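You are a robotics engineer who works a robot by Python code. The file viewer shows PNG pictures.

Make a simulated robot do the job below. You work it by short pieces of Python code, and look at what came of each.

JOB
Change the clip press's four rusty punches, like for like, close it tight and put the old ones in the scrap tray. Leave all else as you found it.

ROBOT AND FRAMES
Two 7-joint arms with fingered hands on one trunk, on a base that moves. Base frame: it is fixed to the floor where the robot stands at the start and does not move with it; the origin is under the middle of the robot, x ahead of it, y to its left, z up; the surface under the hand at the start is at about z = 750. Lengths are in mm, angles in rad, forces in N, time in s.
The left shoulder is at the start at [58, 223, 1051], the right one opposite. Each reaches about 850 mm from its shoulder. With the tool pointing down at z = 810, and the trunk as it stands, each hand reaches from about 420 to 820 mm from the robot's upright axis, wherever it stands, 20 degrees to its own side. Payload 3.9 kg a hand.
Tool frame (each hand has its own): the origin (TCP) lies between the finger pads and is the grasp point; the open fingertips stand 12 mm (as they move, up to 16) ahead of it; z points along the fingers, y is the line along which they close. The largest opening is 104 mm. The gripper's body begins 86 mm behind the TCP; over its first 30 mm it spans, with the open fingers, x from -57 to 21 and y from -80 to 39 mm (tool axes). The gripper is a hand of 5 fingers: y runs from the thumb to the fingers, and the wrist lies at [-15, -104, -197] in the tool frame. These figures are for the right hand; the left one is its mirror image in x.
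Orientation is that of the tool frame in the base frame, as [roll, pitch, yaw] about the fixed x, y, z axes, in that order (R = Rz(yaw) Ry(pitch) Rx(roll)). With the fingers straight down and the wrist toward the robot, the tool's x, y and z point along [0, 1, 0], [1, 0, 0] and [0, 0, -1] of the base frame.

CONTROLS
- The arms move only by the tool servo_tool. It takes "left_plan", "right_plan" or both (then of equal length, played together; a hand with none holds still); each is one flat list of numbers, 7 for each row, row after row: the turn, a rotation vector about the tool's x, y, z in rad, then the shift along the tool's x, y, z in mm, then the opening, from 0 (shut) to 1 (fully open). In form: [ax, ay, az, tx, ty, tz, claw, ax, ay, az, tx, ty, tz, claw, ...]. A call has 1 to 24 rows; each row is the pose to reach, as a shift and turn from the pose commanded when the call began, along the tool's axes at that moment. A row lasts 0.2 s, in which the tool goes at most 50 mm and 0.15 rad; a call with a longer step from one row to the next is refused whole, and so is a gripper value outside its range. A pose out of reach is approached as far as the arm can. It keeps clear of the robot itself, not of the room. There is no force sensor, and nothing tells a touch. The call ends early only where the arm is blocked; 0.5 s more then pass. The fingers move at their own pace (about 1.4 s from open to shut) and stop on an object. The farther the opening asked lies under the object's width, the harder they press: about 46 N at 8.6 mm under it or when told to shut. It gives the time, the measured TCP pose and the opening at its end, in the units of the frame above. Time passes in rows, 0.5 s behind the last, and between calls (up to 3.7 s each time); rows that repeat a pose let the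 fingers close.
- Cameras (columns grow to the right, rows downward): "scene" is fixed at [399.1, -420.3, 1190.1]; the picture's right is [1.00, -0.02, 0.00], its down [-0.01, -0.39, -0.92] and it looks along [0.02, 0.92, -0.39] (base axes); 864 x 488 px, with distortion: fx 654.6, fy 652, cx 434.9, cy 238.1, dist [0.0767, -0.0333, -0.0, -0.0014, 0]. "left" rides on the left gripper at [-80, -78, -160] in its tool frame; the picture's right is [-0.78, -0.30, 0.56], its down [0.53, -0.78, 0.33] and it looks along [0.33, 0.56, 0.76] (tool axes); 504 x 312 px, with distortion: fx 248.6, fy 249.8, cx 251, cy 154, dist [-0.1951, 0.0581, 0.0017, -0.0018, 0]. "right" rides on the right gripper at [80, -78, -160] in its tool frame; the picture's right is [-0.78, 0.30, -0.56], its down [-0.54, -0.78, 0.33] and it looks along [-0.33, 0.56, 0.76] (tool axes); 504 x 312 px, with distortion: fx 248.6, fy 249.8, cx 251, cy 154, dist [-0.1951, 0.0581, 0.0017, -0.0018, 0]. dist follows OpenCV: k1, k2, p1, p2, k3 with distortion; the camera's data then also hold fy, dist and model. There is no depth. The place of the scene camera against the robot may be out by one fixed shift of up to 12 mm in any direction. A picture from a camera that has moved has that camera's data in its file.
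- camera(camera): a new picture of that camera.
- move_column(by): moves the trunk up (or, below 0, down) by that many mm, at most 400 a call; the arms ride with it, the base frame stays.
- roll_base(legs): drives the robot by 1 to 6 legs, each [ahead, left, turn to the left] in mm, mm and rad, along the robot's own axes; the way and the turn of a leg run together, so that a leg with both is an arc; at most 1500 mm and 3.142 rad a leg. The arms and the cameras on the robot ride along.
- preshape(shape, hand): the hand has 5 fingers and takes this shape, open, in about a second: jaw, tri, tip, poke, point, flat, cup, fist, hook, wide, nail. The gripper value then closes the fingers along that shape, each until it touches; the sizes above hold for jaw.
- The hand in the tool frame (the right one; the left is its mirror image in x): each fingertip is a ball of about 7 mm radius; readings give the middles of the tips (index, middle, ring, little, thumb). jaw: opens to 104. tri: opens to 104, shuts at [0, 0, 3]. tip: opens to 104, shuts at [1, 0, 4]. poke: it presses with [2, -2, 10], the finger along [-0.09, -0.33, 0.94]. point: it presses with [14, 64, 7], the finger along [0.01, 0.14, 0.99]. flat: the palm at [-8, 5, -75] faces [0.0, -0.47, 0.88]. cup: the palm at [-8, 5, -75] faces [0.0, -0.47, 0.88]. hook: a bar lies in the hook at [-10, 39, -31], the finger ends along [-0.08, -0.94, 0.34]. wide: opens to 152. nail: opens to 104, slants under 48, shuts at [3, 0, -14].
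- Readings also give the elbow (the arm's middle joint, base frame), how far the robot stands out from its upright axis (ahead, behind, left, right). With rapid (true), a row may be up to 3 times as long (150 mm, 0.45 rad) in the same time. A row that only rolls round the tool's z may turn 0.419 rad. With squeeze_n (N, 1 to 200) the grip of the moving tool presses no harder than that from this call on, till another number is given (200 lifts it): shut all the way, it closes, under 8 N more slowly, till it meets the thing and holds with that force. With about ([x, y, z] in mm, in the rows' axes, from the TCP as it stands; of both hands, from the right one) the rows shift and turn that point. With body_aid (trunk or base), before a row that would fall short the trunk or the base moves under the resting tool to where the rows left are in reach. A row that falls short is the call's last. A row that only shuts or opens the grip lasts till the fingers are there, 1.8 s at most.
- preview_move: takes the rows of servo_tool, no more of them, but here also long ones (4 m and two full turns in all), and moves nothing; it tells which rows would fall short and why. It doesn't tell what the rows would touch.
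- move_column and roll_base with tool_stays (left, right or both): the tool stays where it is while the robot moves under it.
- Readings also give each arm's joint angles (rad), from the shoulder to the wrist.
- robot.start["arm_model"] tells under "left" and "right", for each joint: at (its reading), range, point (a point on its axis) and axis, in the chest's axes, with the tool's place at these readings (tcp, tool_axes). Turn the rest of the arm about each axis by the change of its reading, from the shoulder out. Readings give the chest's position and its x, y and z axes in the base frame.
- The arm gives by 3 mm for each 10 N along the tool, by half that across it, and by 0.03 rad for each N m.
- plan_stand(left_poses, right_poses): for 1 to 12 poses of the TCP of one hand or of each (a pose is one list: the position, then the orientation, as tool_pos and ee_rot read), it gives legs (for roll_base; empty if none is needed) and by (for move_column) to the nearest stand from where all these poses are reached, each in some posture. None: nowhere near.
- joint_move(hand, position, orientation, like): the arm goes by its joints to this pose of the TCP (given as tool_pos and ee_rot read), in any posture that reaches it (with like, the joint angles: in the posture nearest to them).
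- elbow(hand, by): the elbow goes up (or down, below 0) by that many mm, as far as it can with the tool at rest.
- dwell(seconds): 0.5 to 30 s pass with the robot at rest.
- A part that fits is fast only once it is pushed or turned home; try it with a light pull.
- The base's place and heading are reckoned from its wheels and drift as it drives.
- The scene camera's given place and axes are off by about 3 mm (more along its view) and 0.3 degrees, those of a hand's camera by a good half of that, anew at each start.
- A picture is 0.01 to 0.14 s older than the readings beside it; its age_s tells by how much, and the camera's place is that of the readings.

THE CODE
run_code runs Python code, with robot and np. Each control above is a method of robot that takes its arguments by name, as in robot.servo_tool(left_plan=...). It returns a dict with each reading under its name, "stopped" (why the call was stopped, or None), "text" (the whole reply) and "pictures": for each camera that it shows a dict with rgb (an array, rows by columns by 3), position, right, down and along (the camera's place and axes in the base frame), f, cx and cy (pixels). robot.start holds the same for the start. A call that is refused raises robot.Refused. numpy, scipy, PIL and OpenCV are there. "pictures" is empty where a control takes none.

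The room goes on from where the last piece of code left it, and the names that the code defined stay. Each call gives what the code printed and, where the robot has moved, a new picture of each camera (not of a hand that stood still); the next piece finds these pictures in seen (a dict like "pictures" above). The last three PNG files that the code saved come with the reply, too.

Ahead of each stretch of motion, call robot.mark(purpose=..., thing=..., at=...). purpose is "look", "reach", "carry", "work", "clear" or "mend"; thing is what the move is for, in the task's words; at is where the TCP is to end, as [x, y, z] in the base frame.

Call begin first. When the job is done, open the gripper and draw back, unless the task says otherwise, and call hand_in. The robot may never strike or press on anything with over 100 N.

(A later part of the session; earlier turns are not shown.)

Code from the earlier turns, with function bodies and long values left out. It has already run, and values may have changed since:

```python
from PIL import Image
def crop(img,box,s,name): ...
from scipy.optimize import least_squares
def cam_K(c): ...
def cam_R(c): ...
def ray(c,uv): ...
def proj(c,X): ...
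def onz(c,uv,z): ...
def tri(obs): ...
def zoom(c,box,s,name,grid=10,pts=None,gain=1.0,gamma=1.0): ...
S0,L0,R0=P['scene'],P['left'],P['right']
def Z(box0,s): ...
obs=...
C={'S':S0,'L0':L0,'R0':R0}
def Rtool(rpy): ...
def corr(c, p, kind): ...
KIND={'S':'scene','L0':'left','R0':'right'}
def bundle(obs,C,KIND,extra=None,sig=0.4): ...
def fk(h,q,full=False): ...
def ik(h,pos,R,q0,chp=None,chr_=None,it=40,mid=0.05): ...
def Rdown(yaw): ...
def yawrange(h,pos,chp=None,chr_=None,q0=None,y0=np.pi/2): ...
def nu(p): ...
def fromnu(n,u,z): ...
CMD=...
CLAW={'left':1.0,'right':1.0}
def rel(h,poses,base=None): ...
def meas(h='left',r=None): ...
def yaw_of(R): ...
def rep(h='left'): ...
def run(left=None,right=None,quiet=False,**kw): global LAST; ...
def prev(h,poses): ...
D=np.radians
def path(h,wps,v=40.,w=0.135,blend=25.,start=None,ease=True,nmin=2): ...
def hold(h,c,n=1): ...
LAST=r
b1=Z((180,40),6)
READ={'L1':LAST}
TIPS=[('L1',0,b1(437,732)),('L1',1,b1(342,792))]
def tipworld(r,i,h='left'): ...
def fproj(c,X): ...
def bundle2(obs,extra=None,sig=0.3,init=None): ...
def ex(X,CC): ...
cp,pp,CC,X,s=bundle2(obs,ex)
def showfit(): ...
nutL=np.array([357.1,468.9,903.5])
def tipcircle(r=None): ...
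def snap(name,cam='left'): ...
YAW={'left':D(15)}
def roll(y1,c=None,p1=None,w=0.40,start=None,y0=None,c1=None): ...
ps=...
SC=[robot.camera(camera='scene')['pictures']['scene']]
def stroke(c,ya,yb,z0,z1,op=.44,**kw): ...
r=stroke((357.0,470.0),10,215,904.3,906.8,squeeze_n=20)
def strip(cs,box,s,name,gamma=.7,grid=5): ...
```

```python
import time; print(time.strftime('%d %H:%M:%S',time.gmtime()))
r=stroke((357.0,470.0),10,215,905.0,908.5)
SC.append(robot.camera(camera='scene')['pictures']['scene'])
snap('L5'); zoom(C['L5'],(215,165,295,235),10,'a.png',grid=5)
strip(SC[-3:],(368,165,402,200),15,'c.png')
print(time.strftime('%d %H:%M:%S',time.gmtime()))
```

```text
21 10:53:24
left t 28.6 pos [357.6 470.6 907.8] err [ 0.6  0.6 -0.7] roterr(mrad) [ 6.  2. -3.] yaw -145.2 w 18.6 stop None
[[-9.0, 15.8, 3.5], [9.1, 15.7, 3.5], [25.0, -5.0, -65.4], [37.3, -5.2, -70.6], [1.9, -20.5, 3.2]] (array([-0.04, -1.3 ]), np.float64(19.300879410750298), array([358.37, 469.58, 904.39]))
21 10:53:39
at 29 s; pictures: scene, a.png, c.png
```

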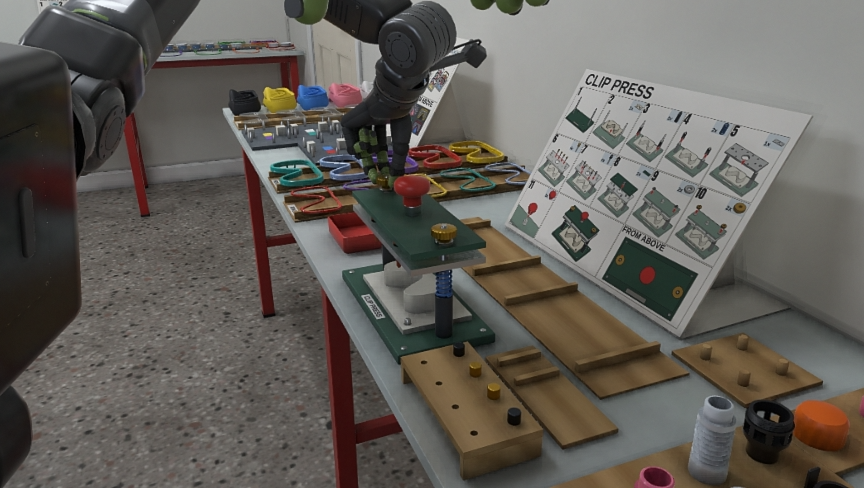

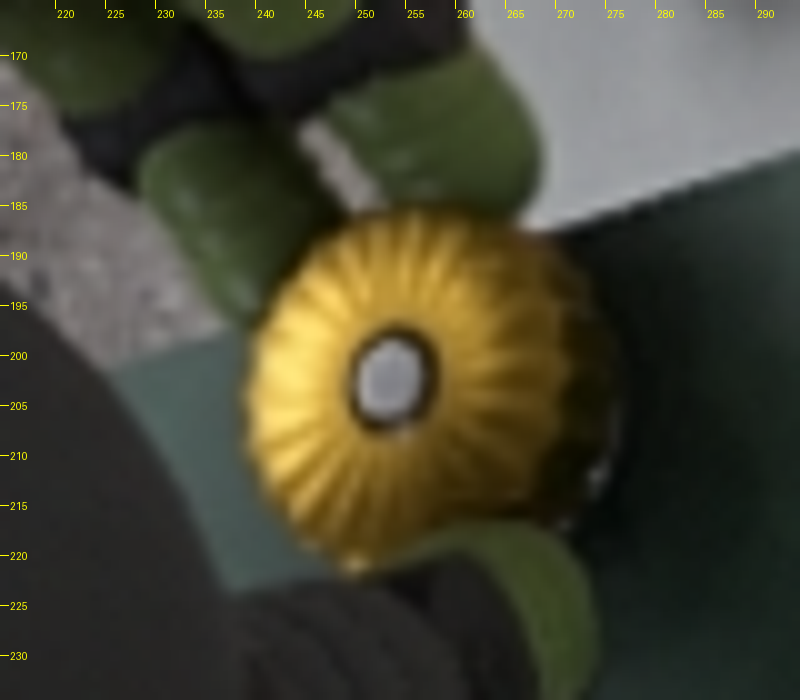

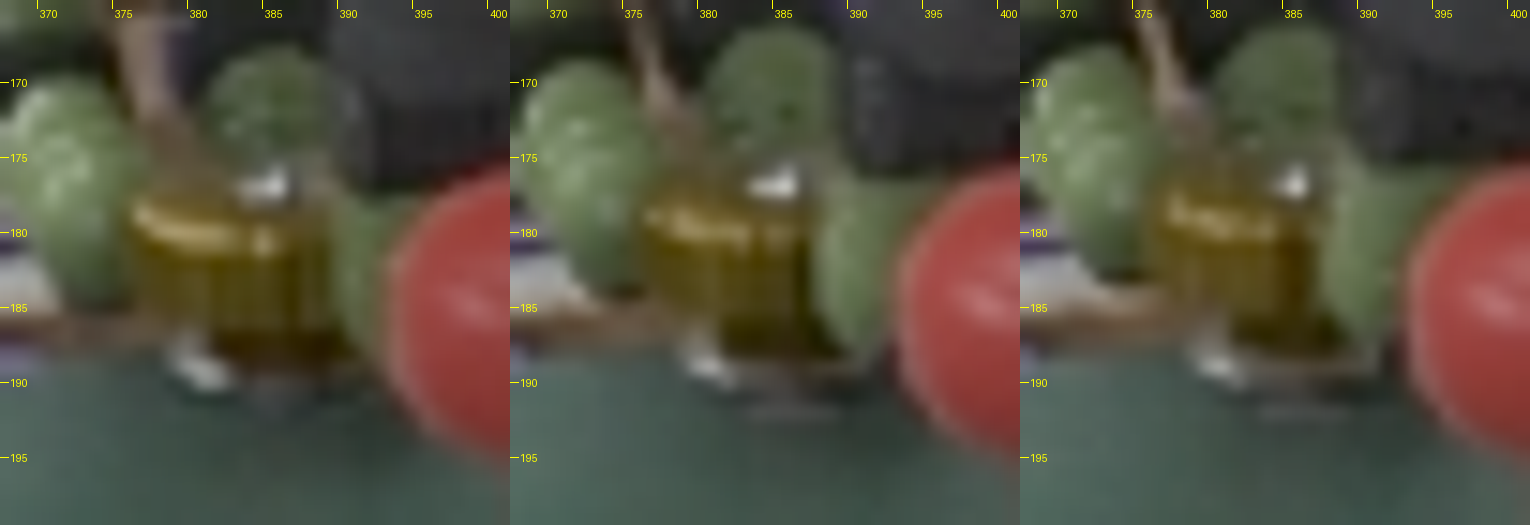

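```python
r=stroke((357.0,470.0),10,215,905.7,908.7)
SC.append(robot.camera(camera='scene')['pictures']['scene'])
snap('L6'); zoom(C['L6'],(215,165,295,235),10,'a.png',grid=5)
strip(SC[-3:],(368,165,402,200),15,'c.png')
```

```text
left t 36.9 pos [356.  471.5 906.9] err [-1.   1.5 -1.8] roterr(mrad) [ 5.  3. -3.] yaw -145.2 w 18.2 stop None
[[-11.0, 14.9, 4.2], [9.2, 15.9, 3.4], [25.2, -5.2, -66.1], [37.1, -5.1, -70.4], [-0.2, -19.8, 2.2]] (array([-0.1 , -0.74]), np.float64(19.061741288078018), array([356.49, 470.97, 903.63]))
at 37 s; pictures: scene, a.png, c.png
```

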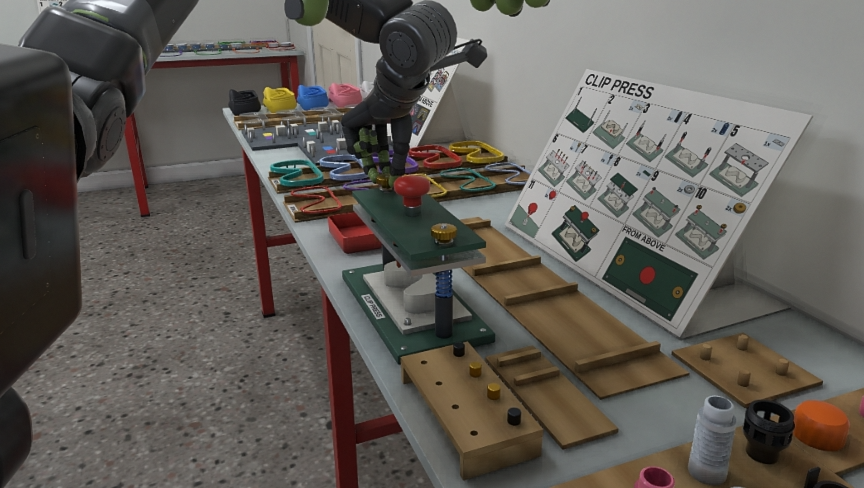

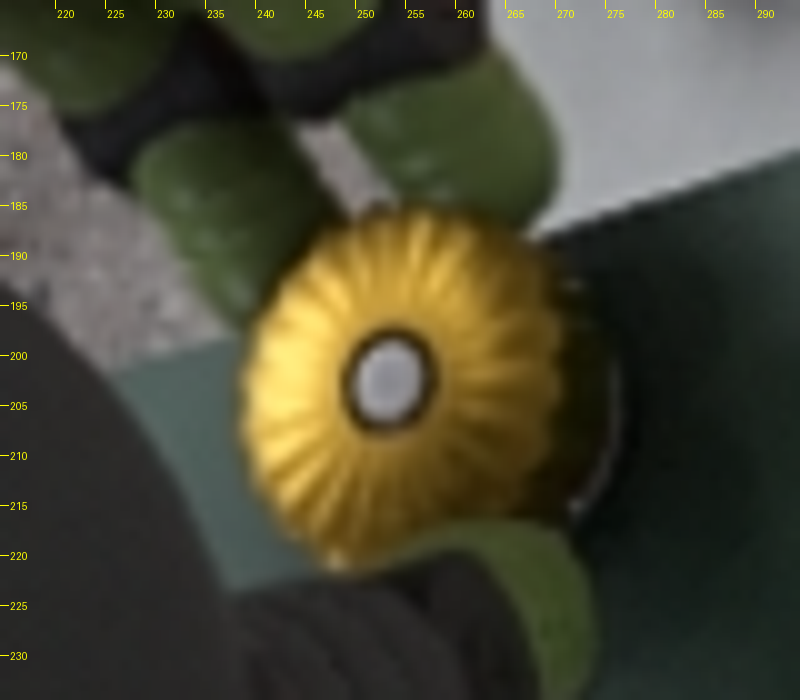

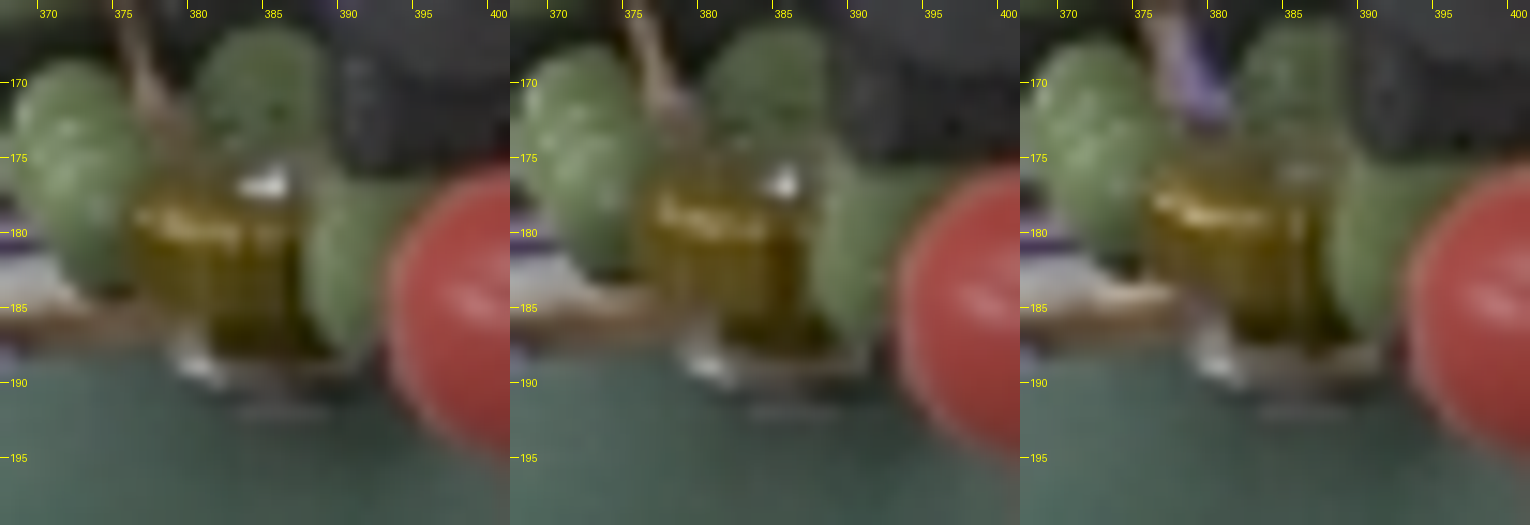

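```python
def goldrow(c,u0,u1,v0,v1):
    a=c['rgb'][v0:v1,u0:u1].astype(float); g=(a[...,0]-a[...,2])/(a.sum(2)+20)
    g=np.clip(g-0.17,0,.15).mean(1); return (g*np.arange(v0,v1)).sum()/g.sum()
print([round(goldrow(c,380,387,168,193),2) for c in [S0]+SC])
zz=905.7; NST=4
for k in range(2):
    zz+=.85; r=stroke((357.0,470.0),10,215,zz,zz+3); NST+=1
    SC.append(robot.camera(camera='scene')['pictures']['scene'])
    d=goldrow(SC[-2],380,387,164,193)-goldrow(SC[-1],380,387,164,193); print(NST,'rise px',d)
    if d>1.2: break
snap('L7'); zoom(C['L7'],(215,165,295,235),10,'a.png',grid=5)
strip(SC[-3:],(368,165,402,200),15,'c.png')
```

```text
[np.float64(184.41), np.float64(183.21), np.float64(182.71), np.float64(182.19), np.float64(181.55)]
left t 45.0 pos [356.5 470.8 908.8] err [-0.5   0.8  -0.75] roterr(mrad) [ 3.  6. -3.] yaw -145.2 w 18.6 stop None
[[-8.9, 15.0, 4.0], [9.2, 15.9, 3.4], [25.5, -4.5, -65.3], [37.1, -5.1, -70.4], [0.9, -19.9, 2.7]] (array([ 0.97, -1.05]), np.float64(18.84590299415472), array([356.29, 469.39, 905.43]))
5 rise px 0.8565722776565394
left t 53.3 pos [357.  470.3 908.9] err [ 0.   0.3 -1.5] roterr(mrad) [ 2.  3. -3.] yaw -145.2 w 18.8 stop None
[[-8.8, 16.2, 4.5], [9.2, 15.9, 3.4], [25.0, -3.5, -66.5], [37.0, -4.7, -71.5], [0.9, -19.9, 2.7]] (array([-0.08, -0.81]), np.float64(19.114781129400832), array([357.52, 469.69, 905.36]))
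6 rise px 0.9448945955179511
at 53 s; pictures: scene, a.png, c.png
```

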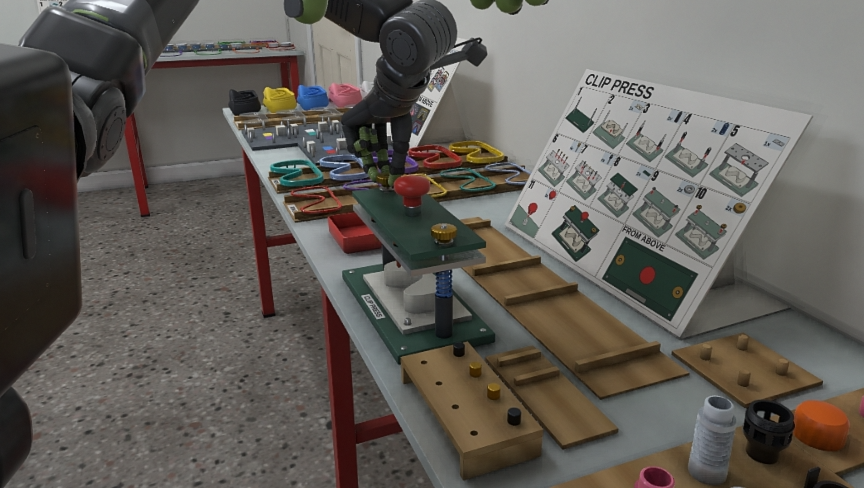

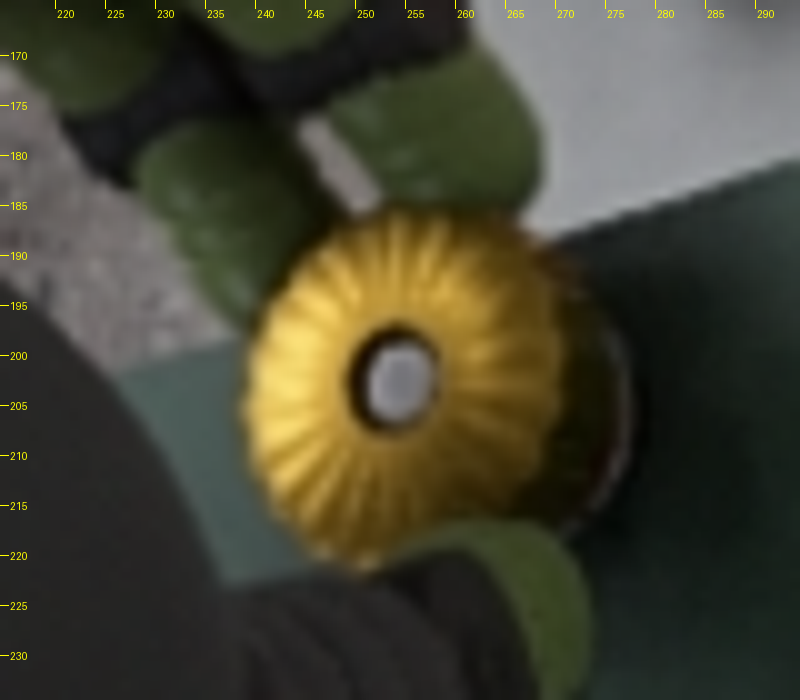

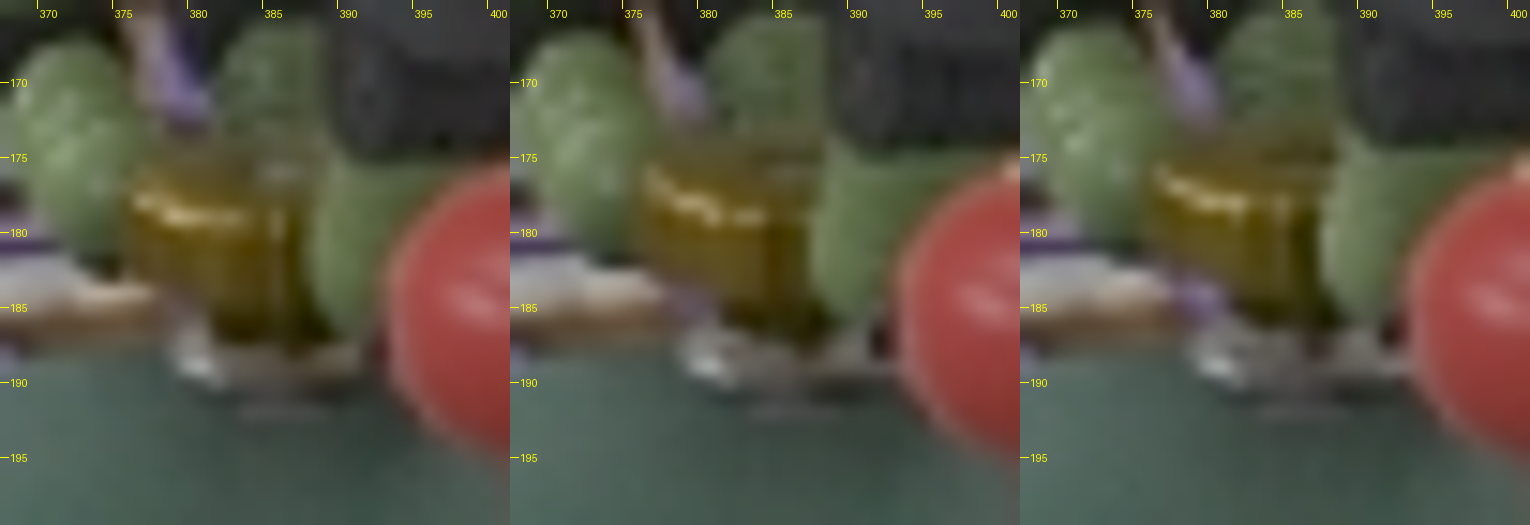

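```python
TURN=190+5*205
for k in range(3):
    zz+=.95; r=stroke((357.0,470.0),0,240,zz,zz+3.5); NST+=1; TURN+=240
    SC.append(robot.camera(camera='scene')['pictures']['scene'])
    d=goldrow(SC[-2],380,386,160,193)-goldrow(SC[-1],380,386,160,193); print(NST,TURN,'rise px',d,r['left_joint angles'])
    if d>1.4: break
snap('L8'); zoom(C['L8'],(215,165,295,235),10,'a.png',grid=5)
strip(SC[-4:],(368,160,402,200),11,'c.png')
```

```text
left t 62.6 pos [357.1 469.4 912.2] err [ 0.1  -0.6   0.35] roterr(mrad) [ 7.  4. -5.] yaw -120.3 w 20.3 stop None
[[-9.2, 17.9, 3.5], [10.1, 15.7, 4.5], [25.0, -3.5, -66.5], [36.8, -4.8, -69.6], [-0.8, -19.0, 3.6]] (array([-1.44,  0.26]), np.float64(19.271966522130842), array([357.58, 470.8 , 908.34]))
7 1455 rise px 1.4381369888167512 [-0.286, 2.295, 0.145, 1.791, 2.033, -1.73, 2.936]
at 63 s; pictures: scene, left, a.png, c.png
```

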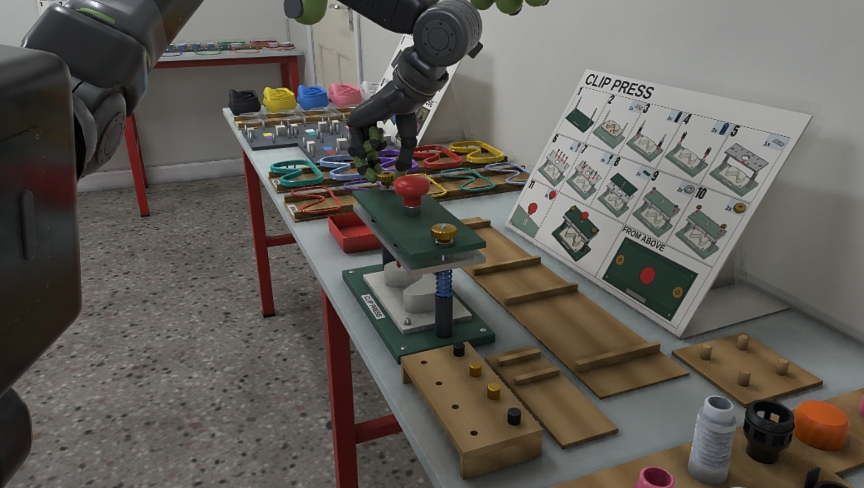

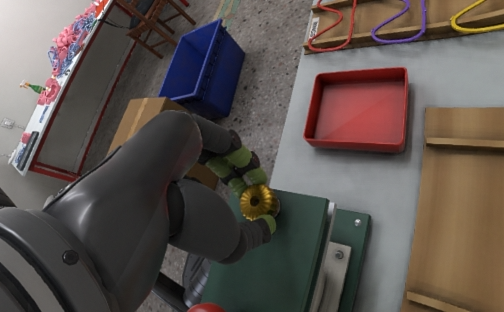

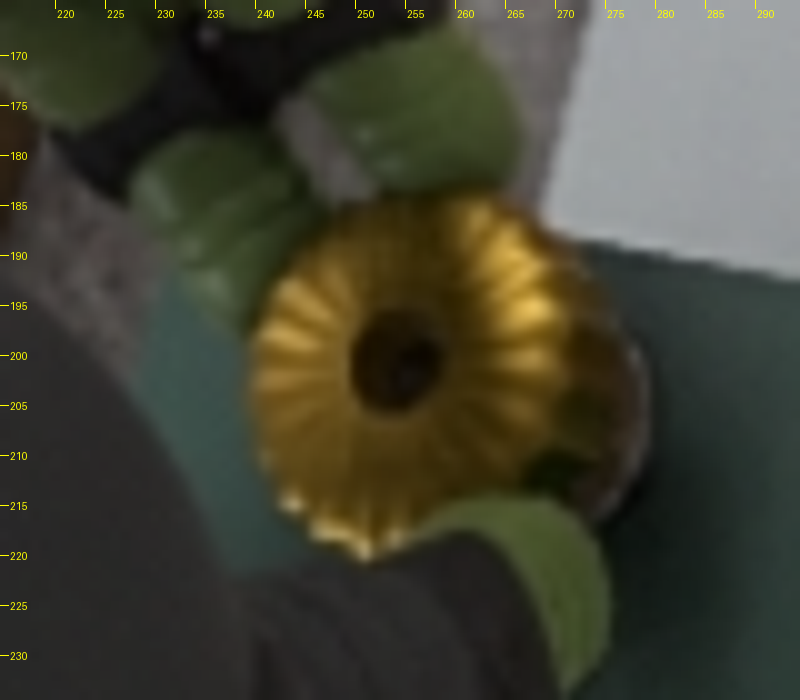

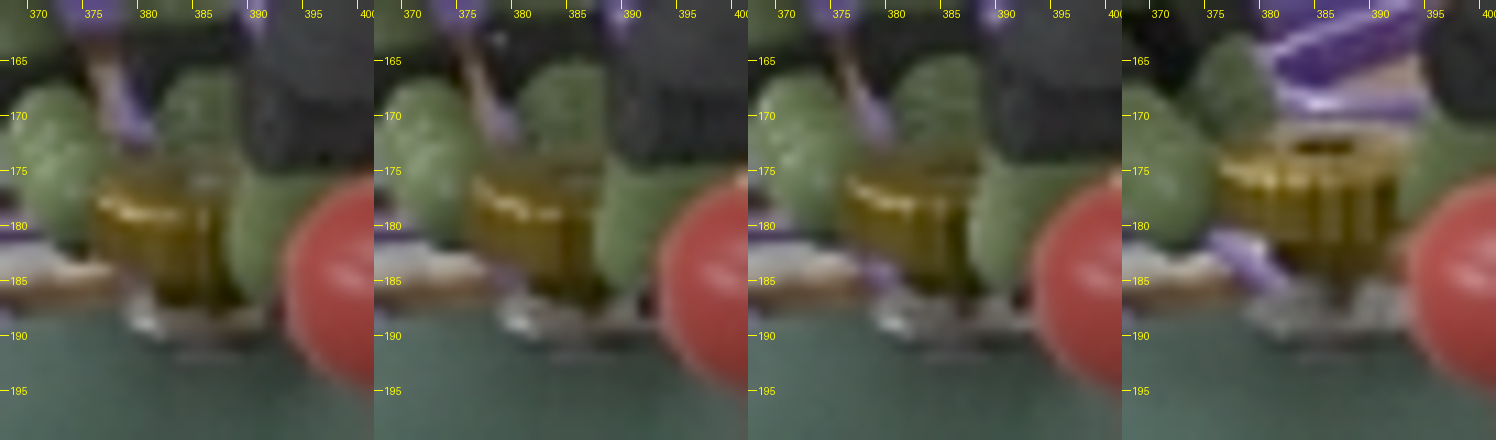

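```python
PUTL=fromnu(563,-52,768.0)
robot.mark(purpose='carry',thing='left thumb nut to the small board',at=PUTL.round(1).tolist())
p0=CMD['left'][0].copy()
up=[(p0+[0,0,d],CMD['left'][1],0.) for d in(3,9,17,28)]
rest=path('left',[(p0+[8,-12,62],Rdown(D(228)),0),(fromnu(535,150,975),Rdown(D(150)),0),(PUTL+[0,0,95],Rdown(D(80)),0),(PUTL+[0,0,30],Rdown(D(70)),0)],start=up[-1],w=.28,v=40,blend=50)
print(len(rest),prev('left',up+rest))
r=run(left=up+rest); YAW['left']=D(70)
print(r['left_fingertips'],r['left_joint angles'])
snap('L9'); zoom(C['L9'],(150,30,430,312),5,'a.png')
zoom(robot.camera(camera='scene')['pictures']['scene'],(360,165,410,205),20,'c.png',grid=5,gamma=.7)
```

```text
15 every row is in reach
left fingertips at the last pose, as now bent (base frame): [[558.0, 142.0, 794.0], [563.0, 160.0, 794.0], [549.0, 181.0, 864.0], [552.0, 193.0, 868.0], [526.0, 162.0, 795.0]]
Traceback (most recent call last):
  File "code21", line 8, in <module>
    r=run(left=up+rest); YAW['left']=D(70)
  File "code8", line 27, in run
    r=robot.servo_tool(**{h+'_plan':rel(h,x[i:i+24]) for h,x in pl.items()},**kw); LAST=r
Refused: row 6 steps farther than a row can; nothing moved
at 63 s; pictures: scene
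```

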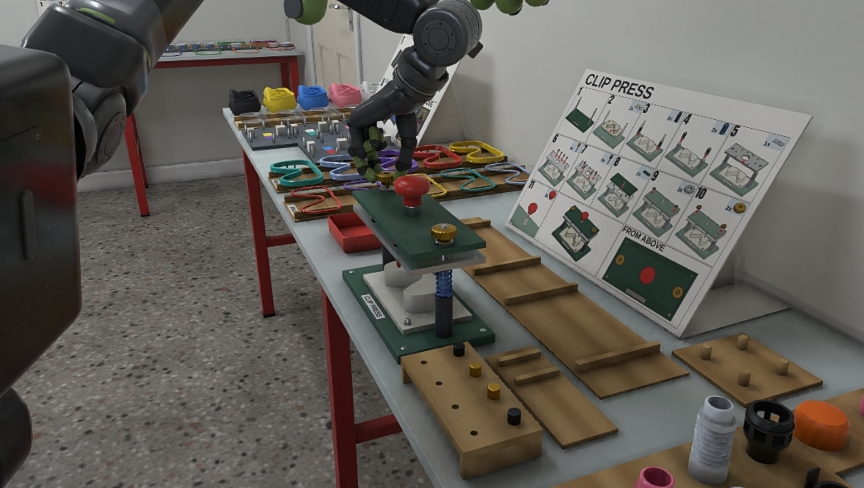

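```python
up=[(p0+[0,0,d],CMD['left'][1],0.) for d in(4,12,26)]
rest=path('left',[(p0+[8,-12,62],Rdown(D(222)),0),(fromnu(535,150,975),Rdown(D(160)),0),(PUTL+[0,0,95],Rdown(D(98)),0),(PUTL+[0,0,30],Rdown(D(80)),0)],start=up[-1],w=.145,v=44,blend=50)
print(len(rest))
r=run(left=up+rest); YAW['left']=D(80)
print(r['left_fingertips'],r['left_joint angles'])
snap('L9'); zoom(C['L9'],(150,30,430,312),5,'a.png')
zoom(robot.camera(camera='scene')['pictures']['scene'],(360,165,410,205),20,'c.png',grid=5,gamma=.7)
```

```text
21
left t 68.8 pos [545.5 155.7 798.4] err [1.7  0.94 0.4 ] roterr(mrad) [-1.  1.  1.] yaw 80.0 w 22.5 stop None
[[-9.0, 18.4, 2.7], [9.8, 17.2, 4.6], [25.0, -3.5, -66.5], [36.8, -4.8, -69.6], [-1.5, -18.7, 2.4]] [-0.979, 2.473, 0.845, 1.939, 0.988, -0.777, 1.41]
at 69 s; pictures: scene, left, a.png, c.png
```

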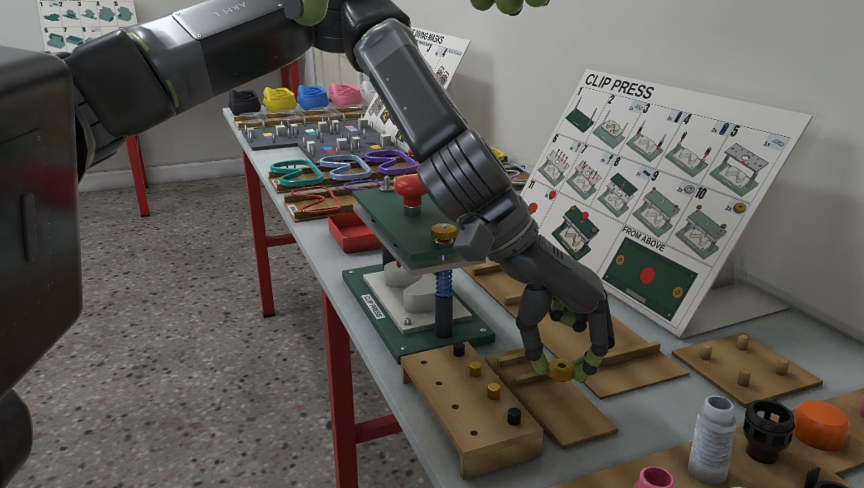

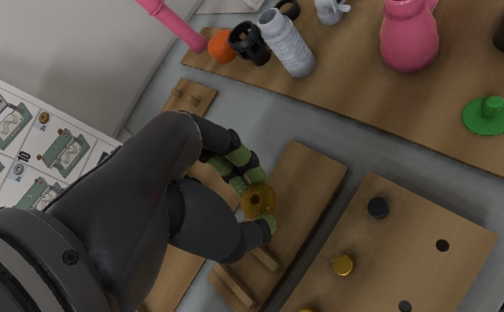

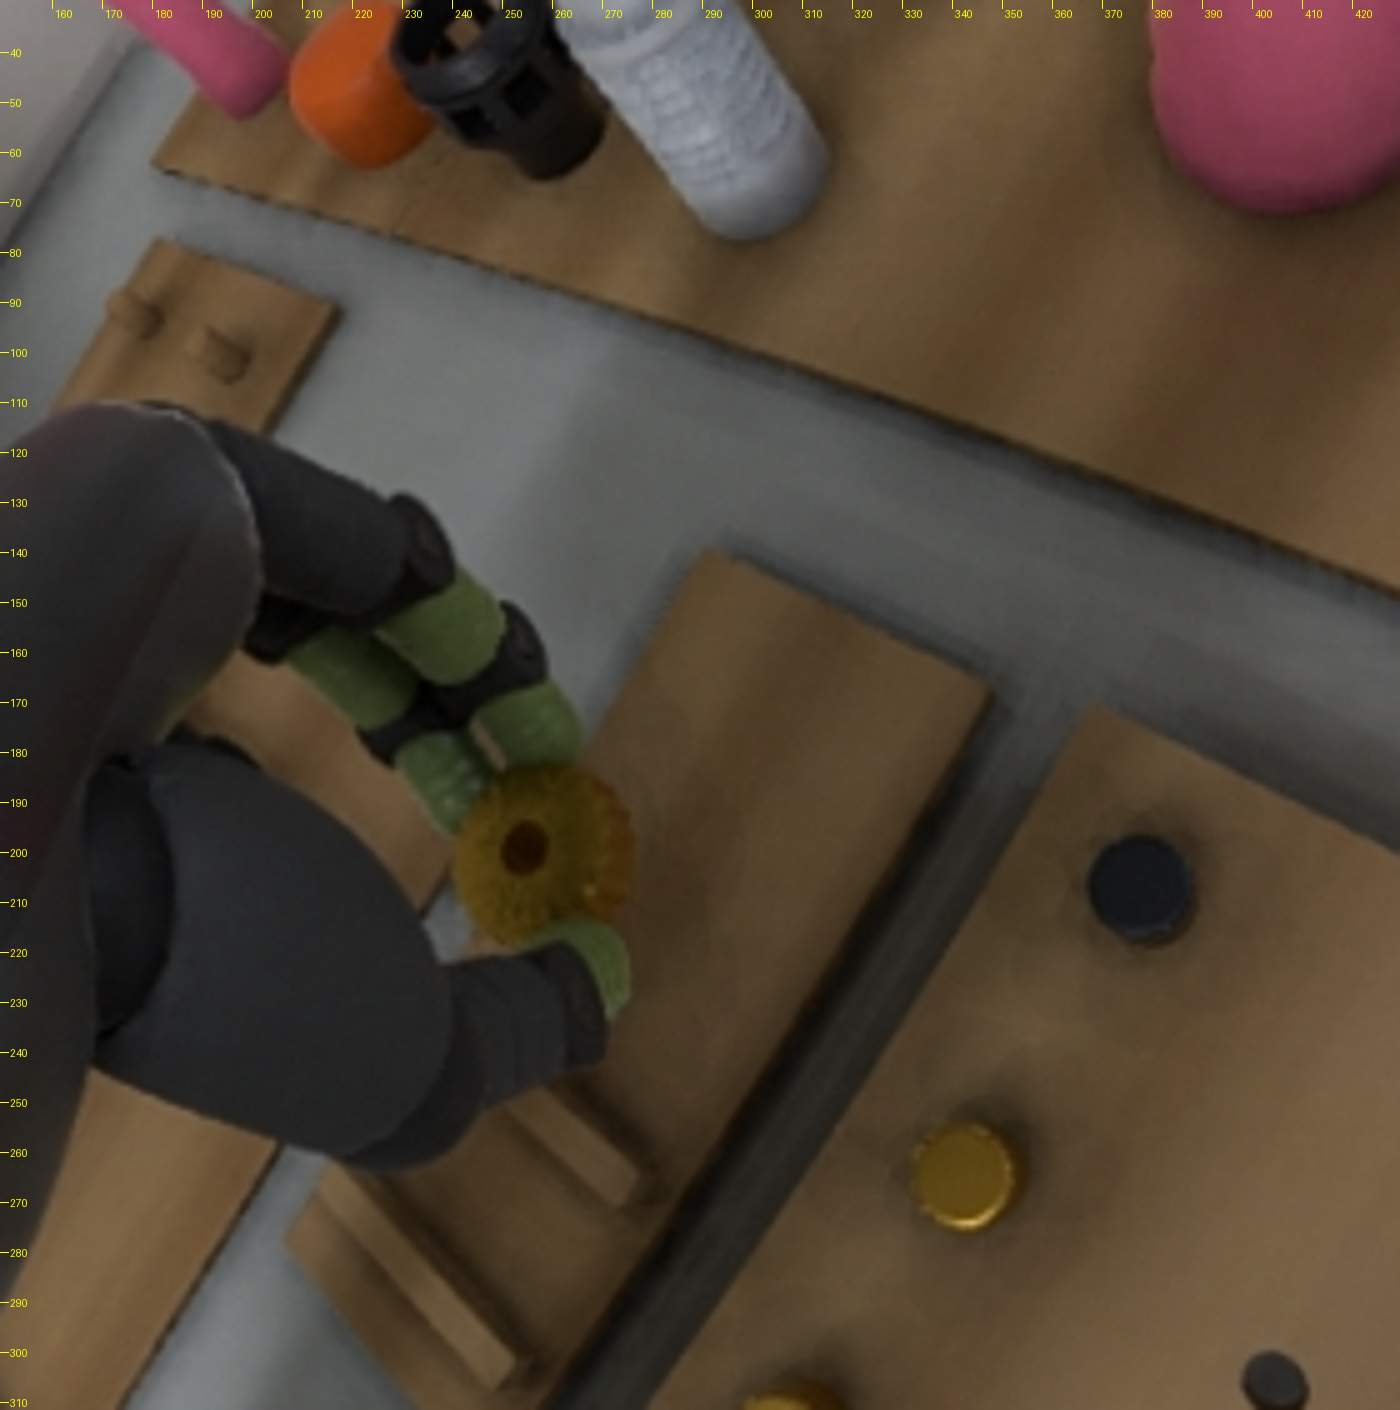

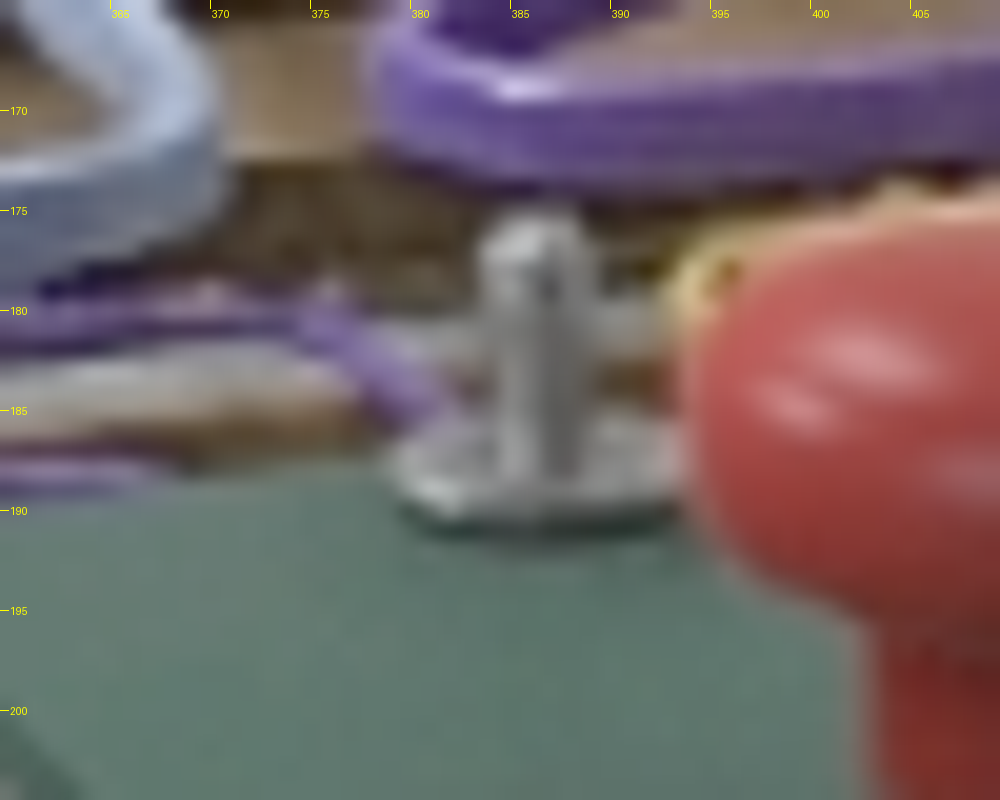

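```python
a9=Z((150,30),5)
def blob(c,uv,rad=6,dark=True,it=3):
    """centroid of a blob that differs from its ring"""
    im=c['rgb'].astype(float); uv=np.array(uv,float)
    for _ in range(it):
        x0,y0=int(round(uv[0])),int(round(uv[1])); R=int(rad+3)
        yy,xx=np.mgrid[max(0,y0-R):min(im.shape[0],y0+R+1),max(0,x0-R):min(im.shape[1],x0+R+1)]
        a=im[yy,xx]; d=np.hypot(xx-uv[0],yy-uv[1])
        bg=np.median(a[(d>rad)&(d<=rad+2)],axis=0); df=np.linalg.norm(a-bg,axis=2)
        mx=np.percentile(df[d<rad*.6],70); w=np.clip((df/mx-.25)/.5,0,1)*(d<=rad)
        uv=np.array([(w*xx).sum(),(w*yy).sum()])/w.sum()
    return uv
obs['sb1']+=[('L9',a9(990,688))]; obs['sb2']+=[('L9',a9(706,547))]
obs['new3']+=[('L9',a9(1140,884))]; obs['new2']+=[('L9',a9(963,1173))]
h3=blob(C['L9'],(442,245),9); print(h3); obs['hole3']+=[('L9',tuple(h3))]
obs['studL']+=[('S',(386.2,175.6)),('L4',Z((200,140),9)(476,555)),('L6',Z((215,165),10)(389,379)),('L2',Z((200,140),11)(577,685))]
for k in('L3','L4','L6','L8'):
    print(k,proj(corr(C[k],cp['left'],0),X['scrFL']))
zoom(C['L4'],(290,150,410,312),7,'a.png'); zoom(C['L2'],(180,40,390,275),6,'b.png')
S9=robot.camera(camera='scene')['pictures']['scene']; zoom(S9,(480,220,640,400),7,'c.png',gamma=.7)
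```

```text
[442.05 245.09]
L3 [276.25 232.32]
L4 [275.35 225.26]
L6 [276.62 225.68]
L8 [282.15 207.85]
at 69 s; pictures: a.png, b.png, c.png
```

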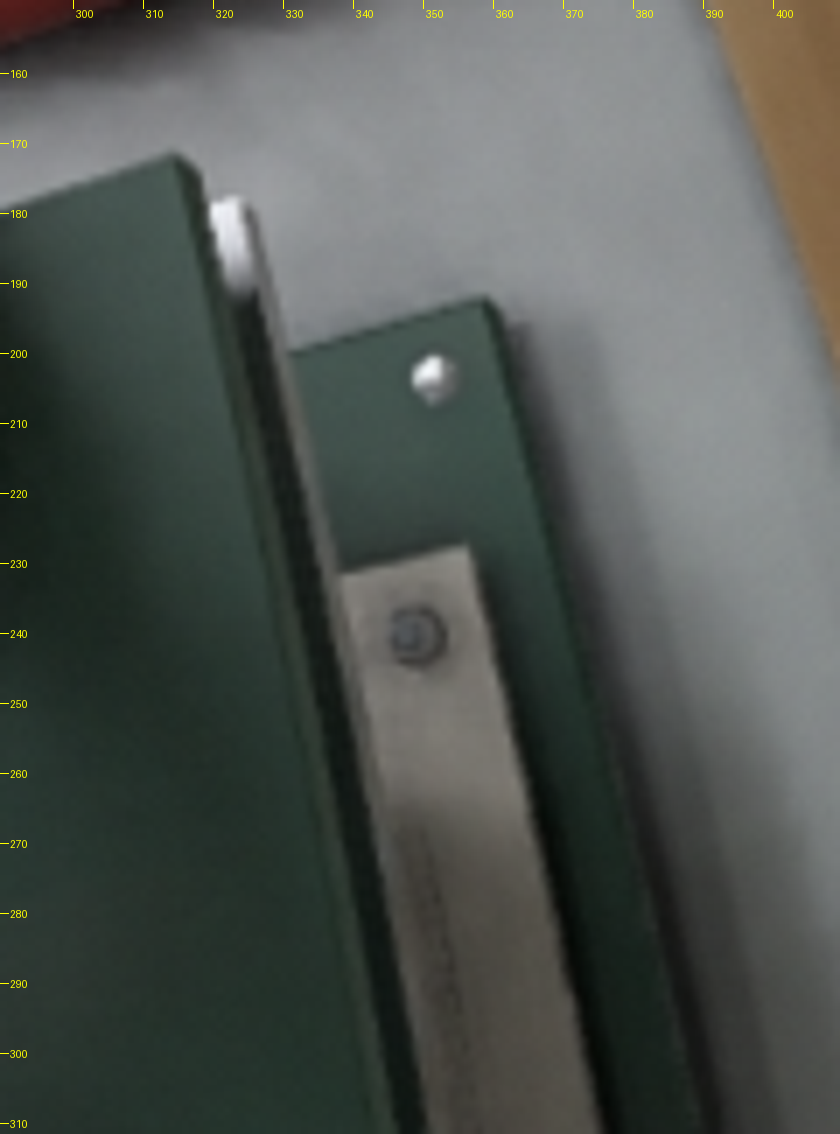

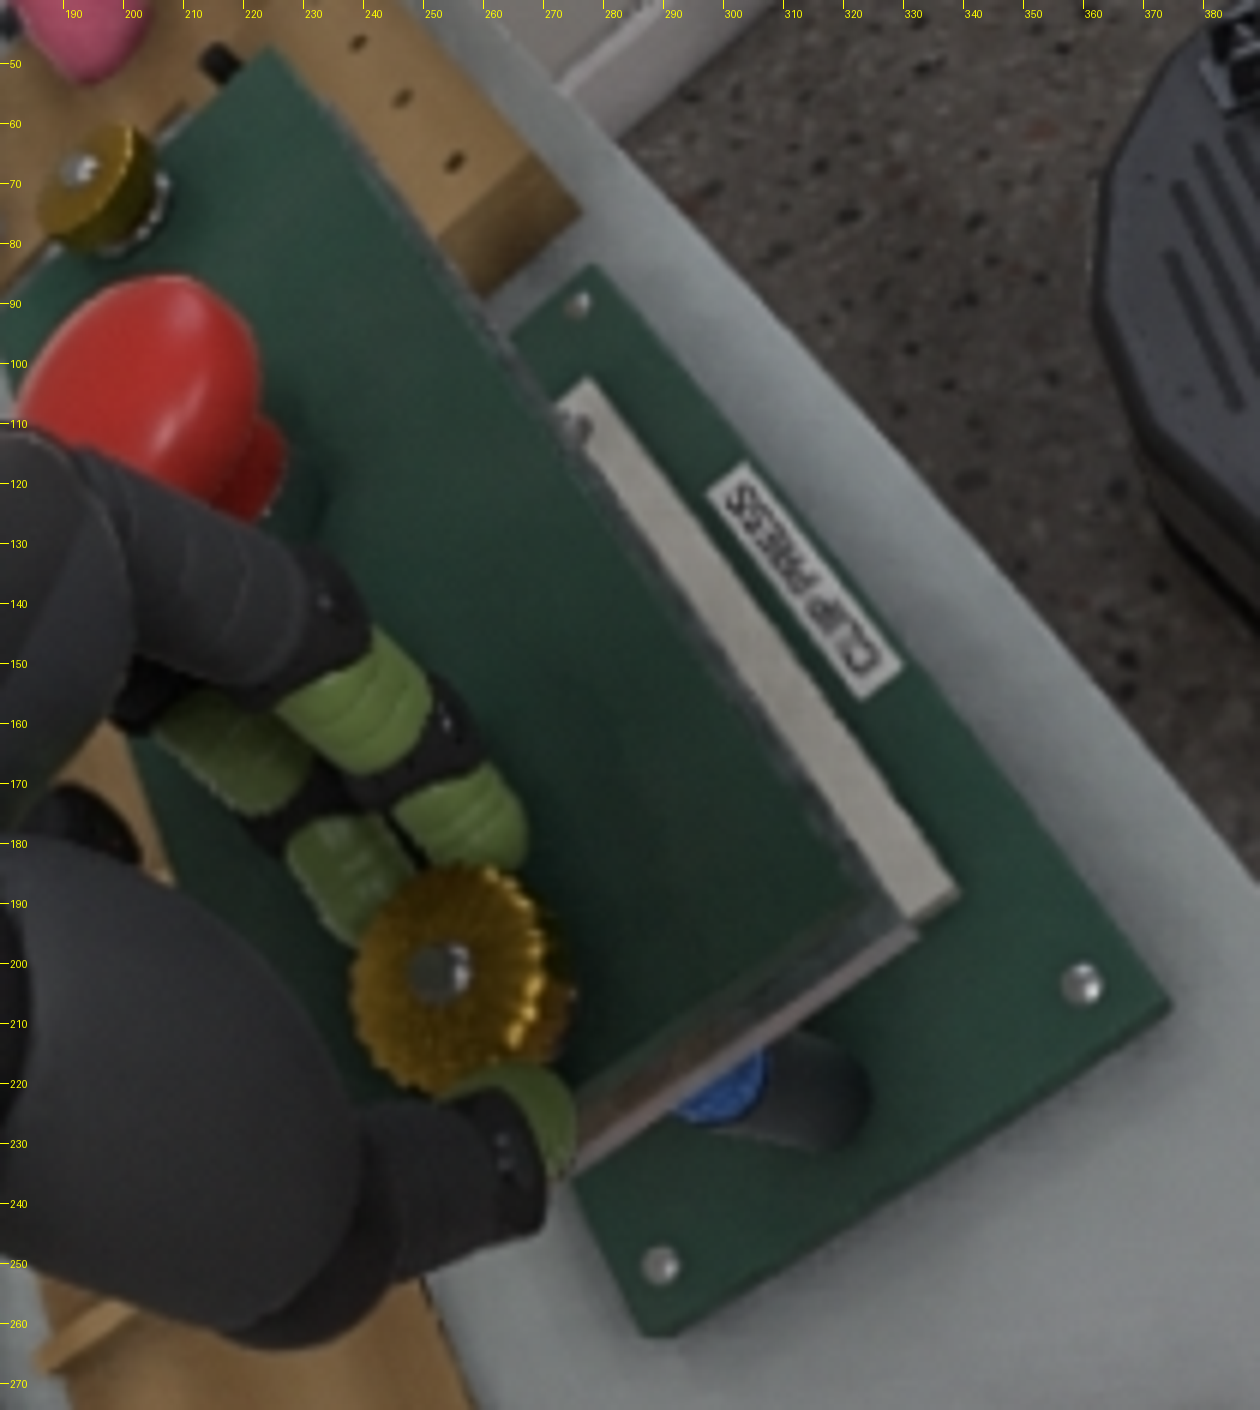

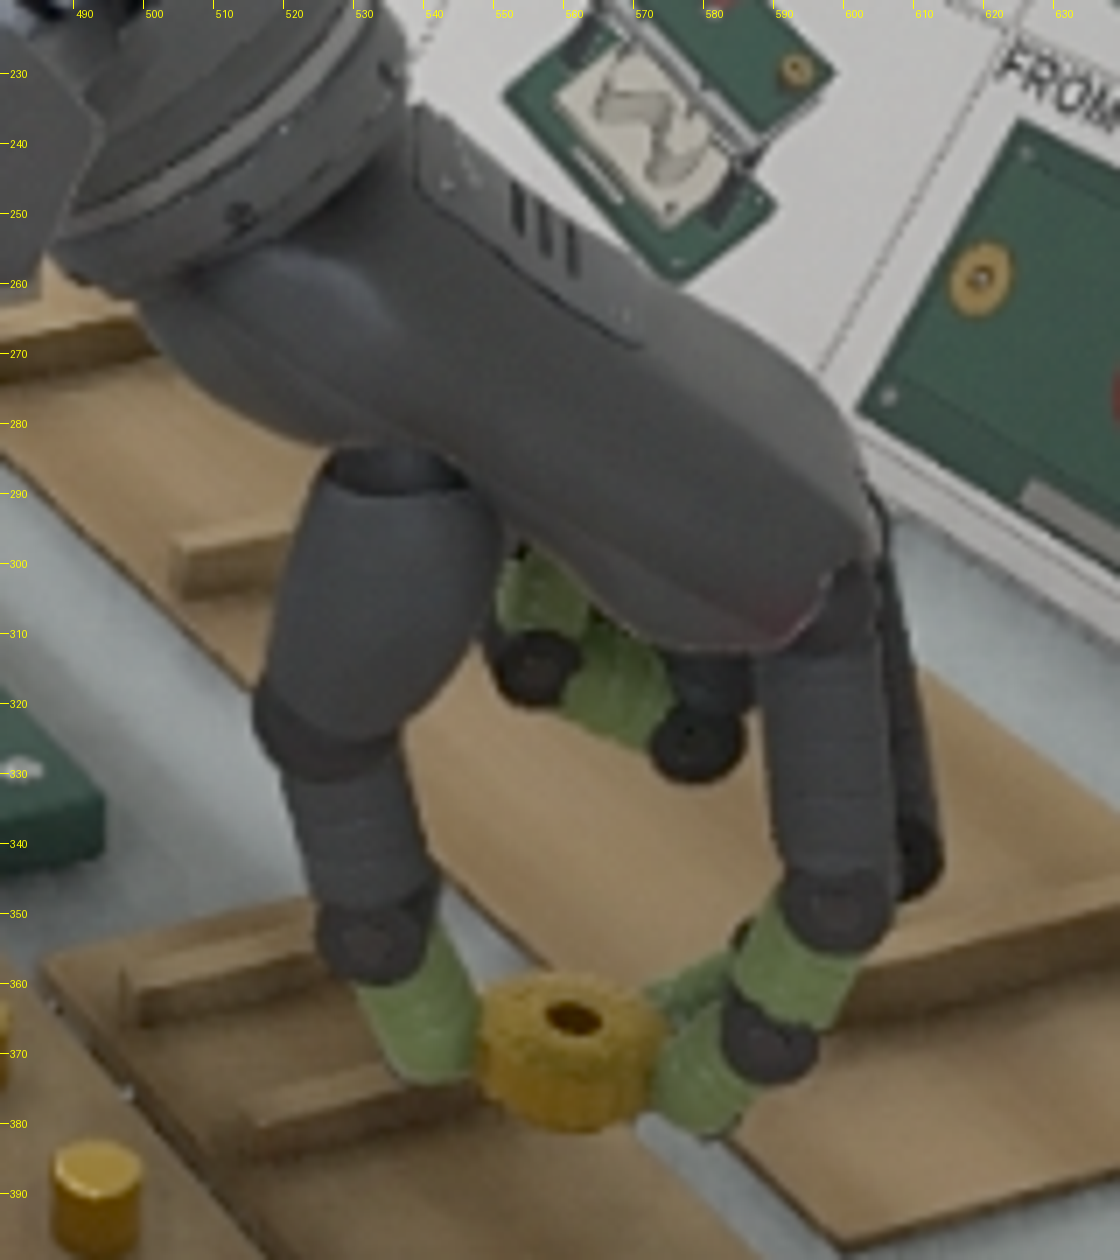

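```python
a4=Z((290,150),7)
obs['scrBL']=[('L1',b1(695,1265)),('L2',b1(660,1266)),('L4',a4(433,379))]
obs['scrFL']+=[('L2',b1(1081,984))]; obs['scrFR']+=[('L2',b1(576,304))]
obs['dieFR']+=[('L2',b1(587,377))]; obs['dieFL']+=[('L2',b1(958,889))]
obs['studR']+=[('L2',b1(77,166))]; obs['topFR']+=[('L2',b1(269,47))]
for i,uv in enumerate([(456,162),(403,98),(358,42)]): obs['hole%d'%i]+=[('L2',b1(*uv))]
obs['held9']=[('L9',a9(525,848)),('S',Z((480,220),7)(573,1017))]
for k in('L6','L8'):
    u=blob(C[k],proj(corr(C[k],cp['left'],0),tri([(corr(C[c],cp['left'],0),uv) for c,uv in obs['scrBL']])[0]),5); print(k,u); obs['scrBL']+=[(k,tuple(u))]
def bundle2(obs,extra=None,sig=0.3,init=None,ps=(.75,.0025)):
    names=list(obs); X0=np.array([init[k] if init and k in init else tri([(C[c],uv) for c,uv in obs[k]])[0] for k in names])
    kinds=['scene','left','right']; used=sorted({c for k in names for c,_ in obs[k]}); pics=[c for c in used if KIND[c]!='scene']
    n0=18+6*len(pics)
    by={c:([i for i,k in enumerate(names) for cc,uv in obs[k] if cc==c],np.array([uv for k in names for cc,uv in obs[k] if cc==c])) for c in used}
    def unpack(x):
        cp={k:x[6*i:6*i+6] for i,k in enumerate(kinds)}; pp={c:x[18+6*i:24+6*i] for i,c in enumerate(pics)}
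        return cp,pp,{c:corr(C[c],cp[KIND[c]]+pp.get(c,0),0) for c in used},x[n0:].reshape(-1,3)
    def f(x):
        cp,pp,CC,XX=unpack(x); r=[]
        for c in used: r+=list(((fproj(CC[c],XX[by[c][0]])-by[c][1])/sig).ravel())
        r+=list(cp['scene']/np.array([7,7,8,.005,.005,.005]))
        for k in('left','right'): r+=list(cp[k]/np.array([1.8,1.8,2.5,.003,.003,.003]))
        for c in pics: r+=list(pp[c]/np.array([ps[0]]*3+[ps[1]]*3))
        for c,i,uv in TIPS: r+=list((fproj(corr(C[c],cp[KIND[c]],0),tipworld(READ[c],i))[0]-uv)/2.)
        if extra: r+=list(extra(dict(zip(names,XX)),CC))
        return np.array(r)
    s=least_squares(f,np.r_[np.zeros(n0),X0.ravel()],x_scale=np.r_[np.tile([1,1,1,.002,.002,.002],n0//6),np.ones(X0.size)],loss='soft_l1',f_scale=1.5)
    cp,pp,CC,XX=unpack(s.x); return cp,pp,CC,dict(zip(names,XX)),s
ex0=ex
def ex(X,CC): return ex0(X,CC)+[(X['scrBL'][2]-X['scrFL'][2])/.2]
cp,pp,CC,X,s=bundle2(obs,ex,init=X); showfit()
```

```text
L6 [351.6  204.37]
L8 [357.04 221.27]
scene [2.97 4.15 4.36] [-0.1  0.9  7.5]
left [ 0.5  -1.74  0.69] [-2.5  3.9 -1.3]
right [ 0.29  1.09 -2.14] [-0.7  0.5 -1.6]
L0 [-0.67 -0.3   0.06] [ 1.2 -1.1 -1.1]
L1 [ 0.51 -0.3  -0.14] [ 0.8  0.1 -0.1]
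L2 [-0.54 -0.13 -0.04] [-2.9 -0.4 -0.2]
L4 [-0.59  0.3  -0.16] [-0.1 -0.8 -0.6]
L6 [ 0.21 -0.25 -0.01] [0.  0.8 0.5]
L8 [ 0.34  0.24 -0.22] [-1.   1.4  0.1]
L9 [0.53 0.85 0.6 ] [-1.4  2.   0.5]
R0 [ 0.05  0.18 -0.17] [-0.5  0.4 -1.1]
rms 0.6185716141791159
topFR [391.8  247.18 885.96] [454.61  89.07 885.96] []
topBR [478.57 280.27 885.95] [547.48  88.6  885.95] []
topFL [306.94 466.77 885.95] [454.76 324.48 885.95] []
studR [429.17 278.92 908.29] [500.92 105.18 908.29] []
studL [356.54 470.   908.24] [502.17 309.58 908.24] []
knob [392.88 374.41 924.42] [501.55 207.32 924.42] []
scrFL [300.07 459.94 764.9 ] [445.88 320.59 764.9 ] []
scrFR [380.4  248.14 764.87] [444.33  94.07 764.87] []
scrBR [478.21 285.55 764.87] [549.05  93.65 764.87] []
dieFL [318.6  436.43 770.56] [454.67 291.97 770.56] []
dieFR [379.21 278.05 770.57] [454.02 122.4  770.57] [('L0', [0.1, -0.8])]
sb1 [535.58  85.   754.45] [ 530.15 -114.09  754.45] []
sb2 [595.37 107.51 754.61] [ 594.03 -114.67  754.61] []
lb1 [592.79 161.34 752.89] [611.06 -63.55 752.89] []
lb2 [702.87 203.05 752.91] [728.77 -64.39 752.91] []
hole0 [403.88 190.84 781.99] [445.54  32.17 781.99] []
hole1 [418.99 151.42 782.  ] [445.39 -10.06 782.  ] []
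hole2 [433.99 111.98 781.97] [445.15 -52.25 781.97] []
hole3 [448.55  72.96 782.  ] [444.64 -93.89 782.  ] []
new0 [442.99 205.42 793.08] [487.27  31.64 793.08] []
new1 [457.98 166.55 793.19] [487.22 -10.02 793.19] []
new2 [473.2  127.12 793.2 ] [487.18 -52.29 793.2 ] []
new3 [488.02  87.93 793.17] [486.85 -94.18 793.17] []
nutLtop [356.55 470.02 904.5 ] [502.19 309.6  904.5 ] [('S', [0.7, -0.4])]
nutRtop [429.21 278.92 904.63] [500.95 105.16 904.63] []
scrBL [397.61 497.34 764.94] [550.34 320.26 764.94] []
held9 [546.28 153.9  799.31] [565.   -53.7  799.31] []
at 69 s; pictures: none, as the robot has not moved
```

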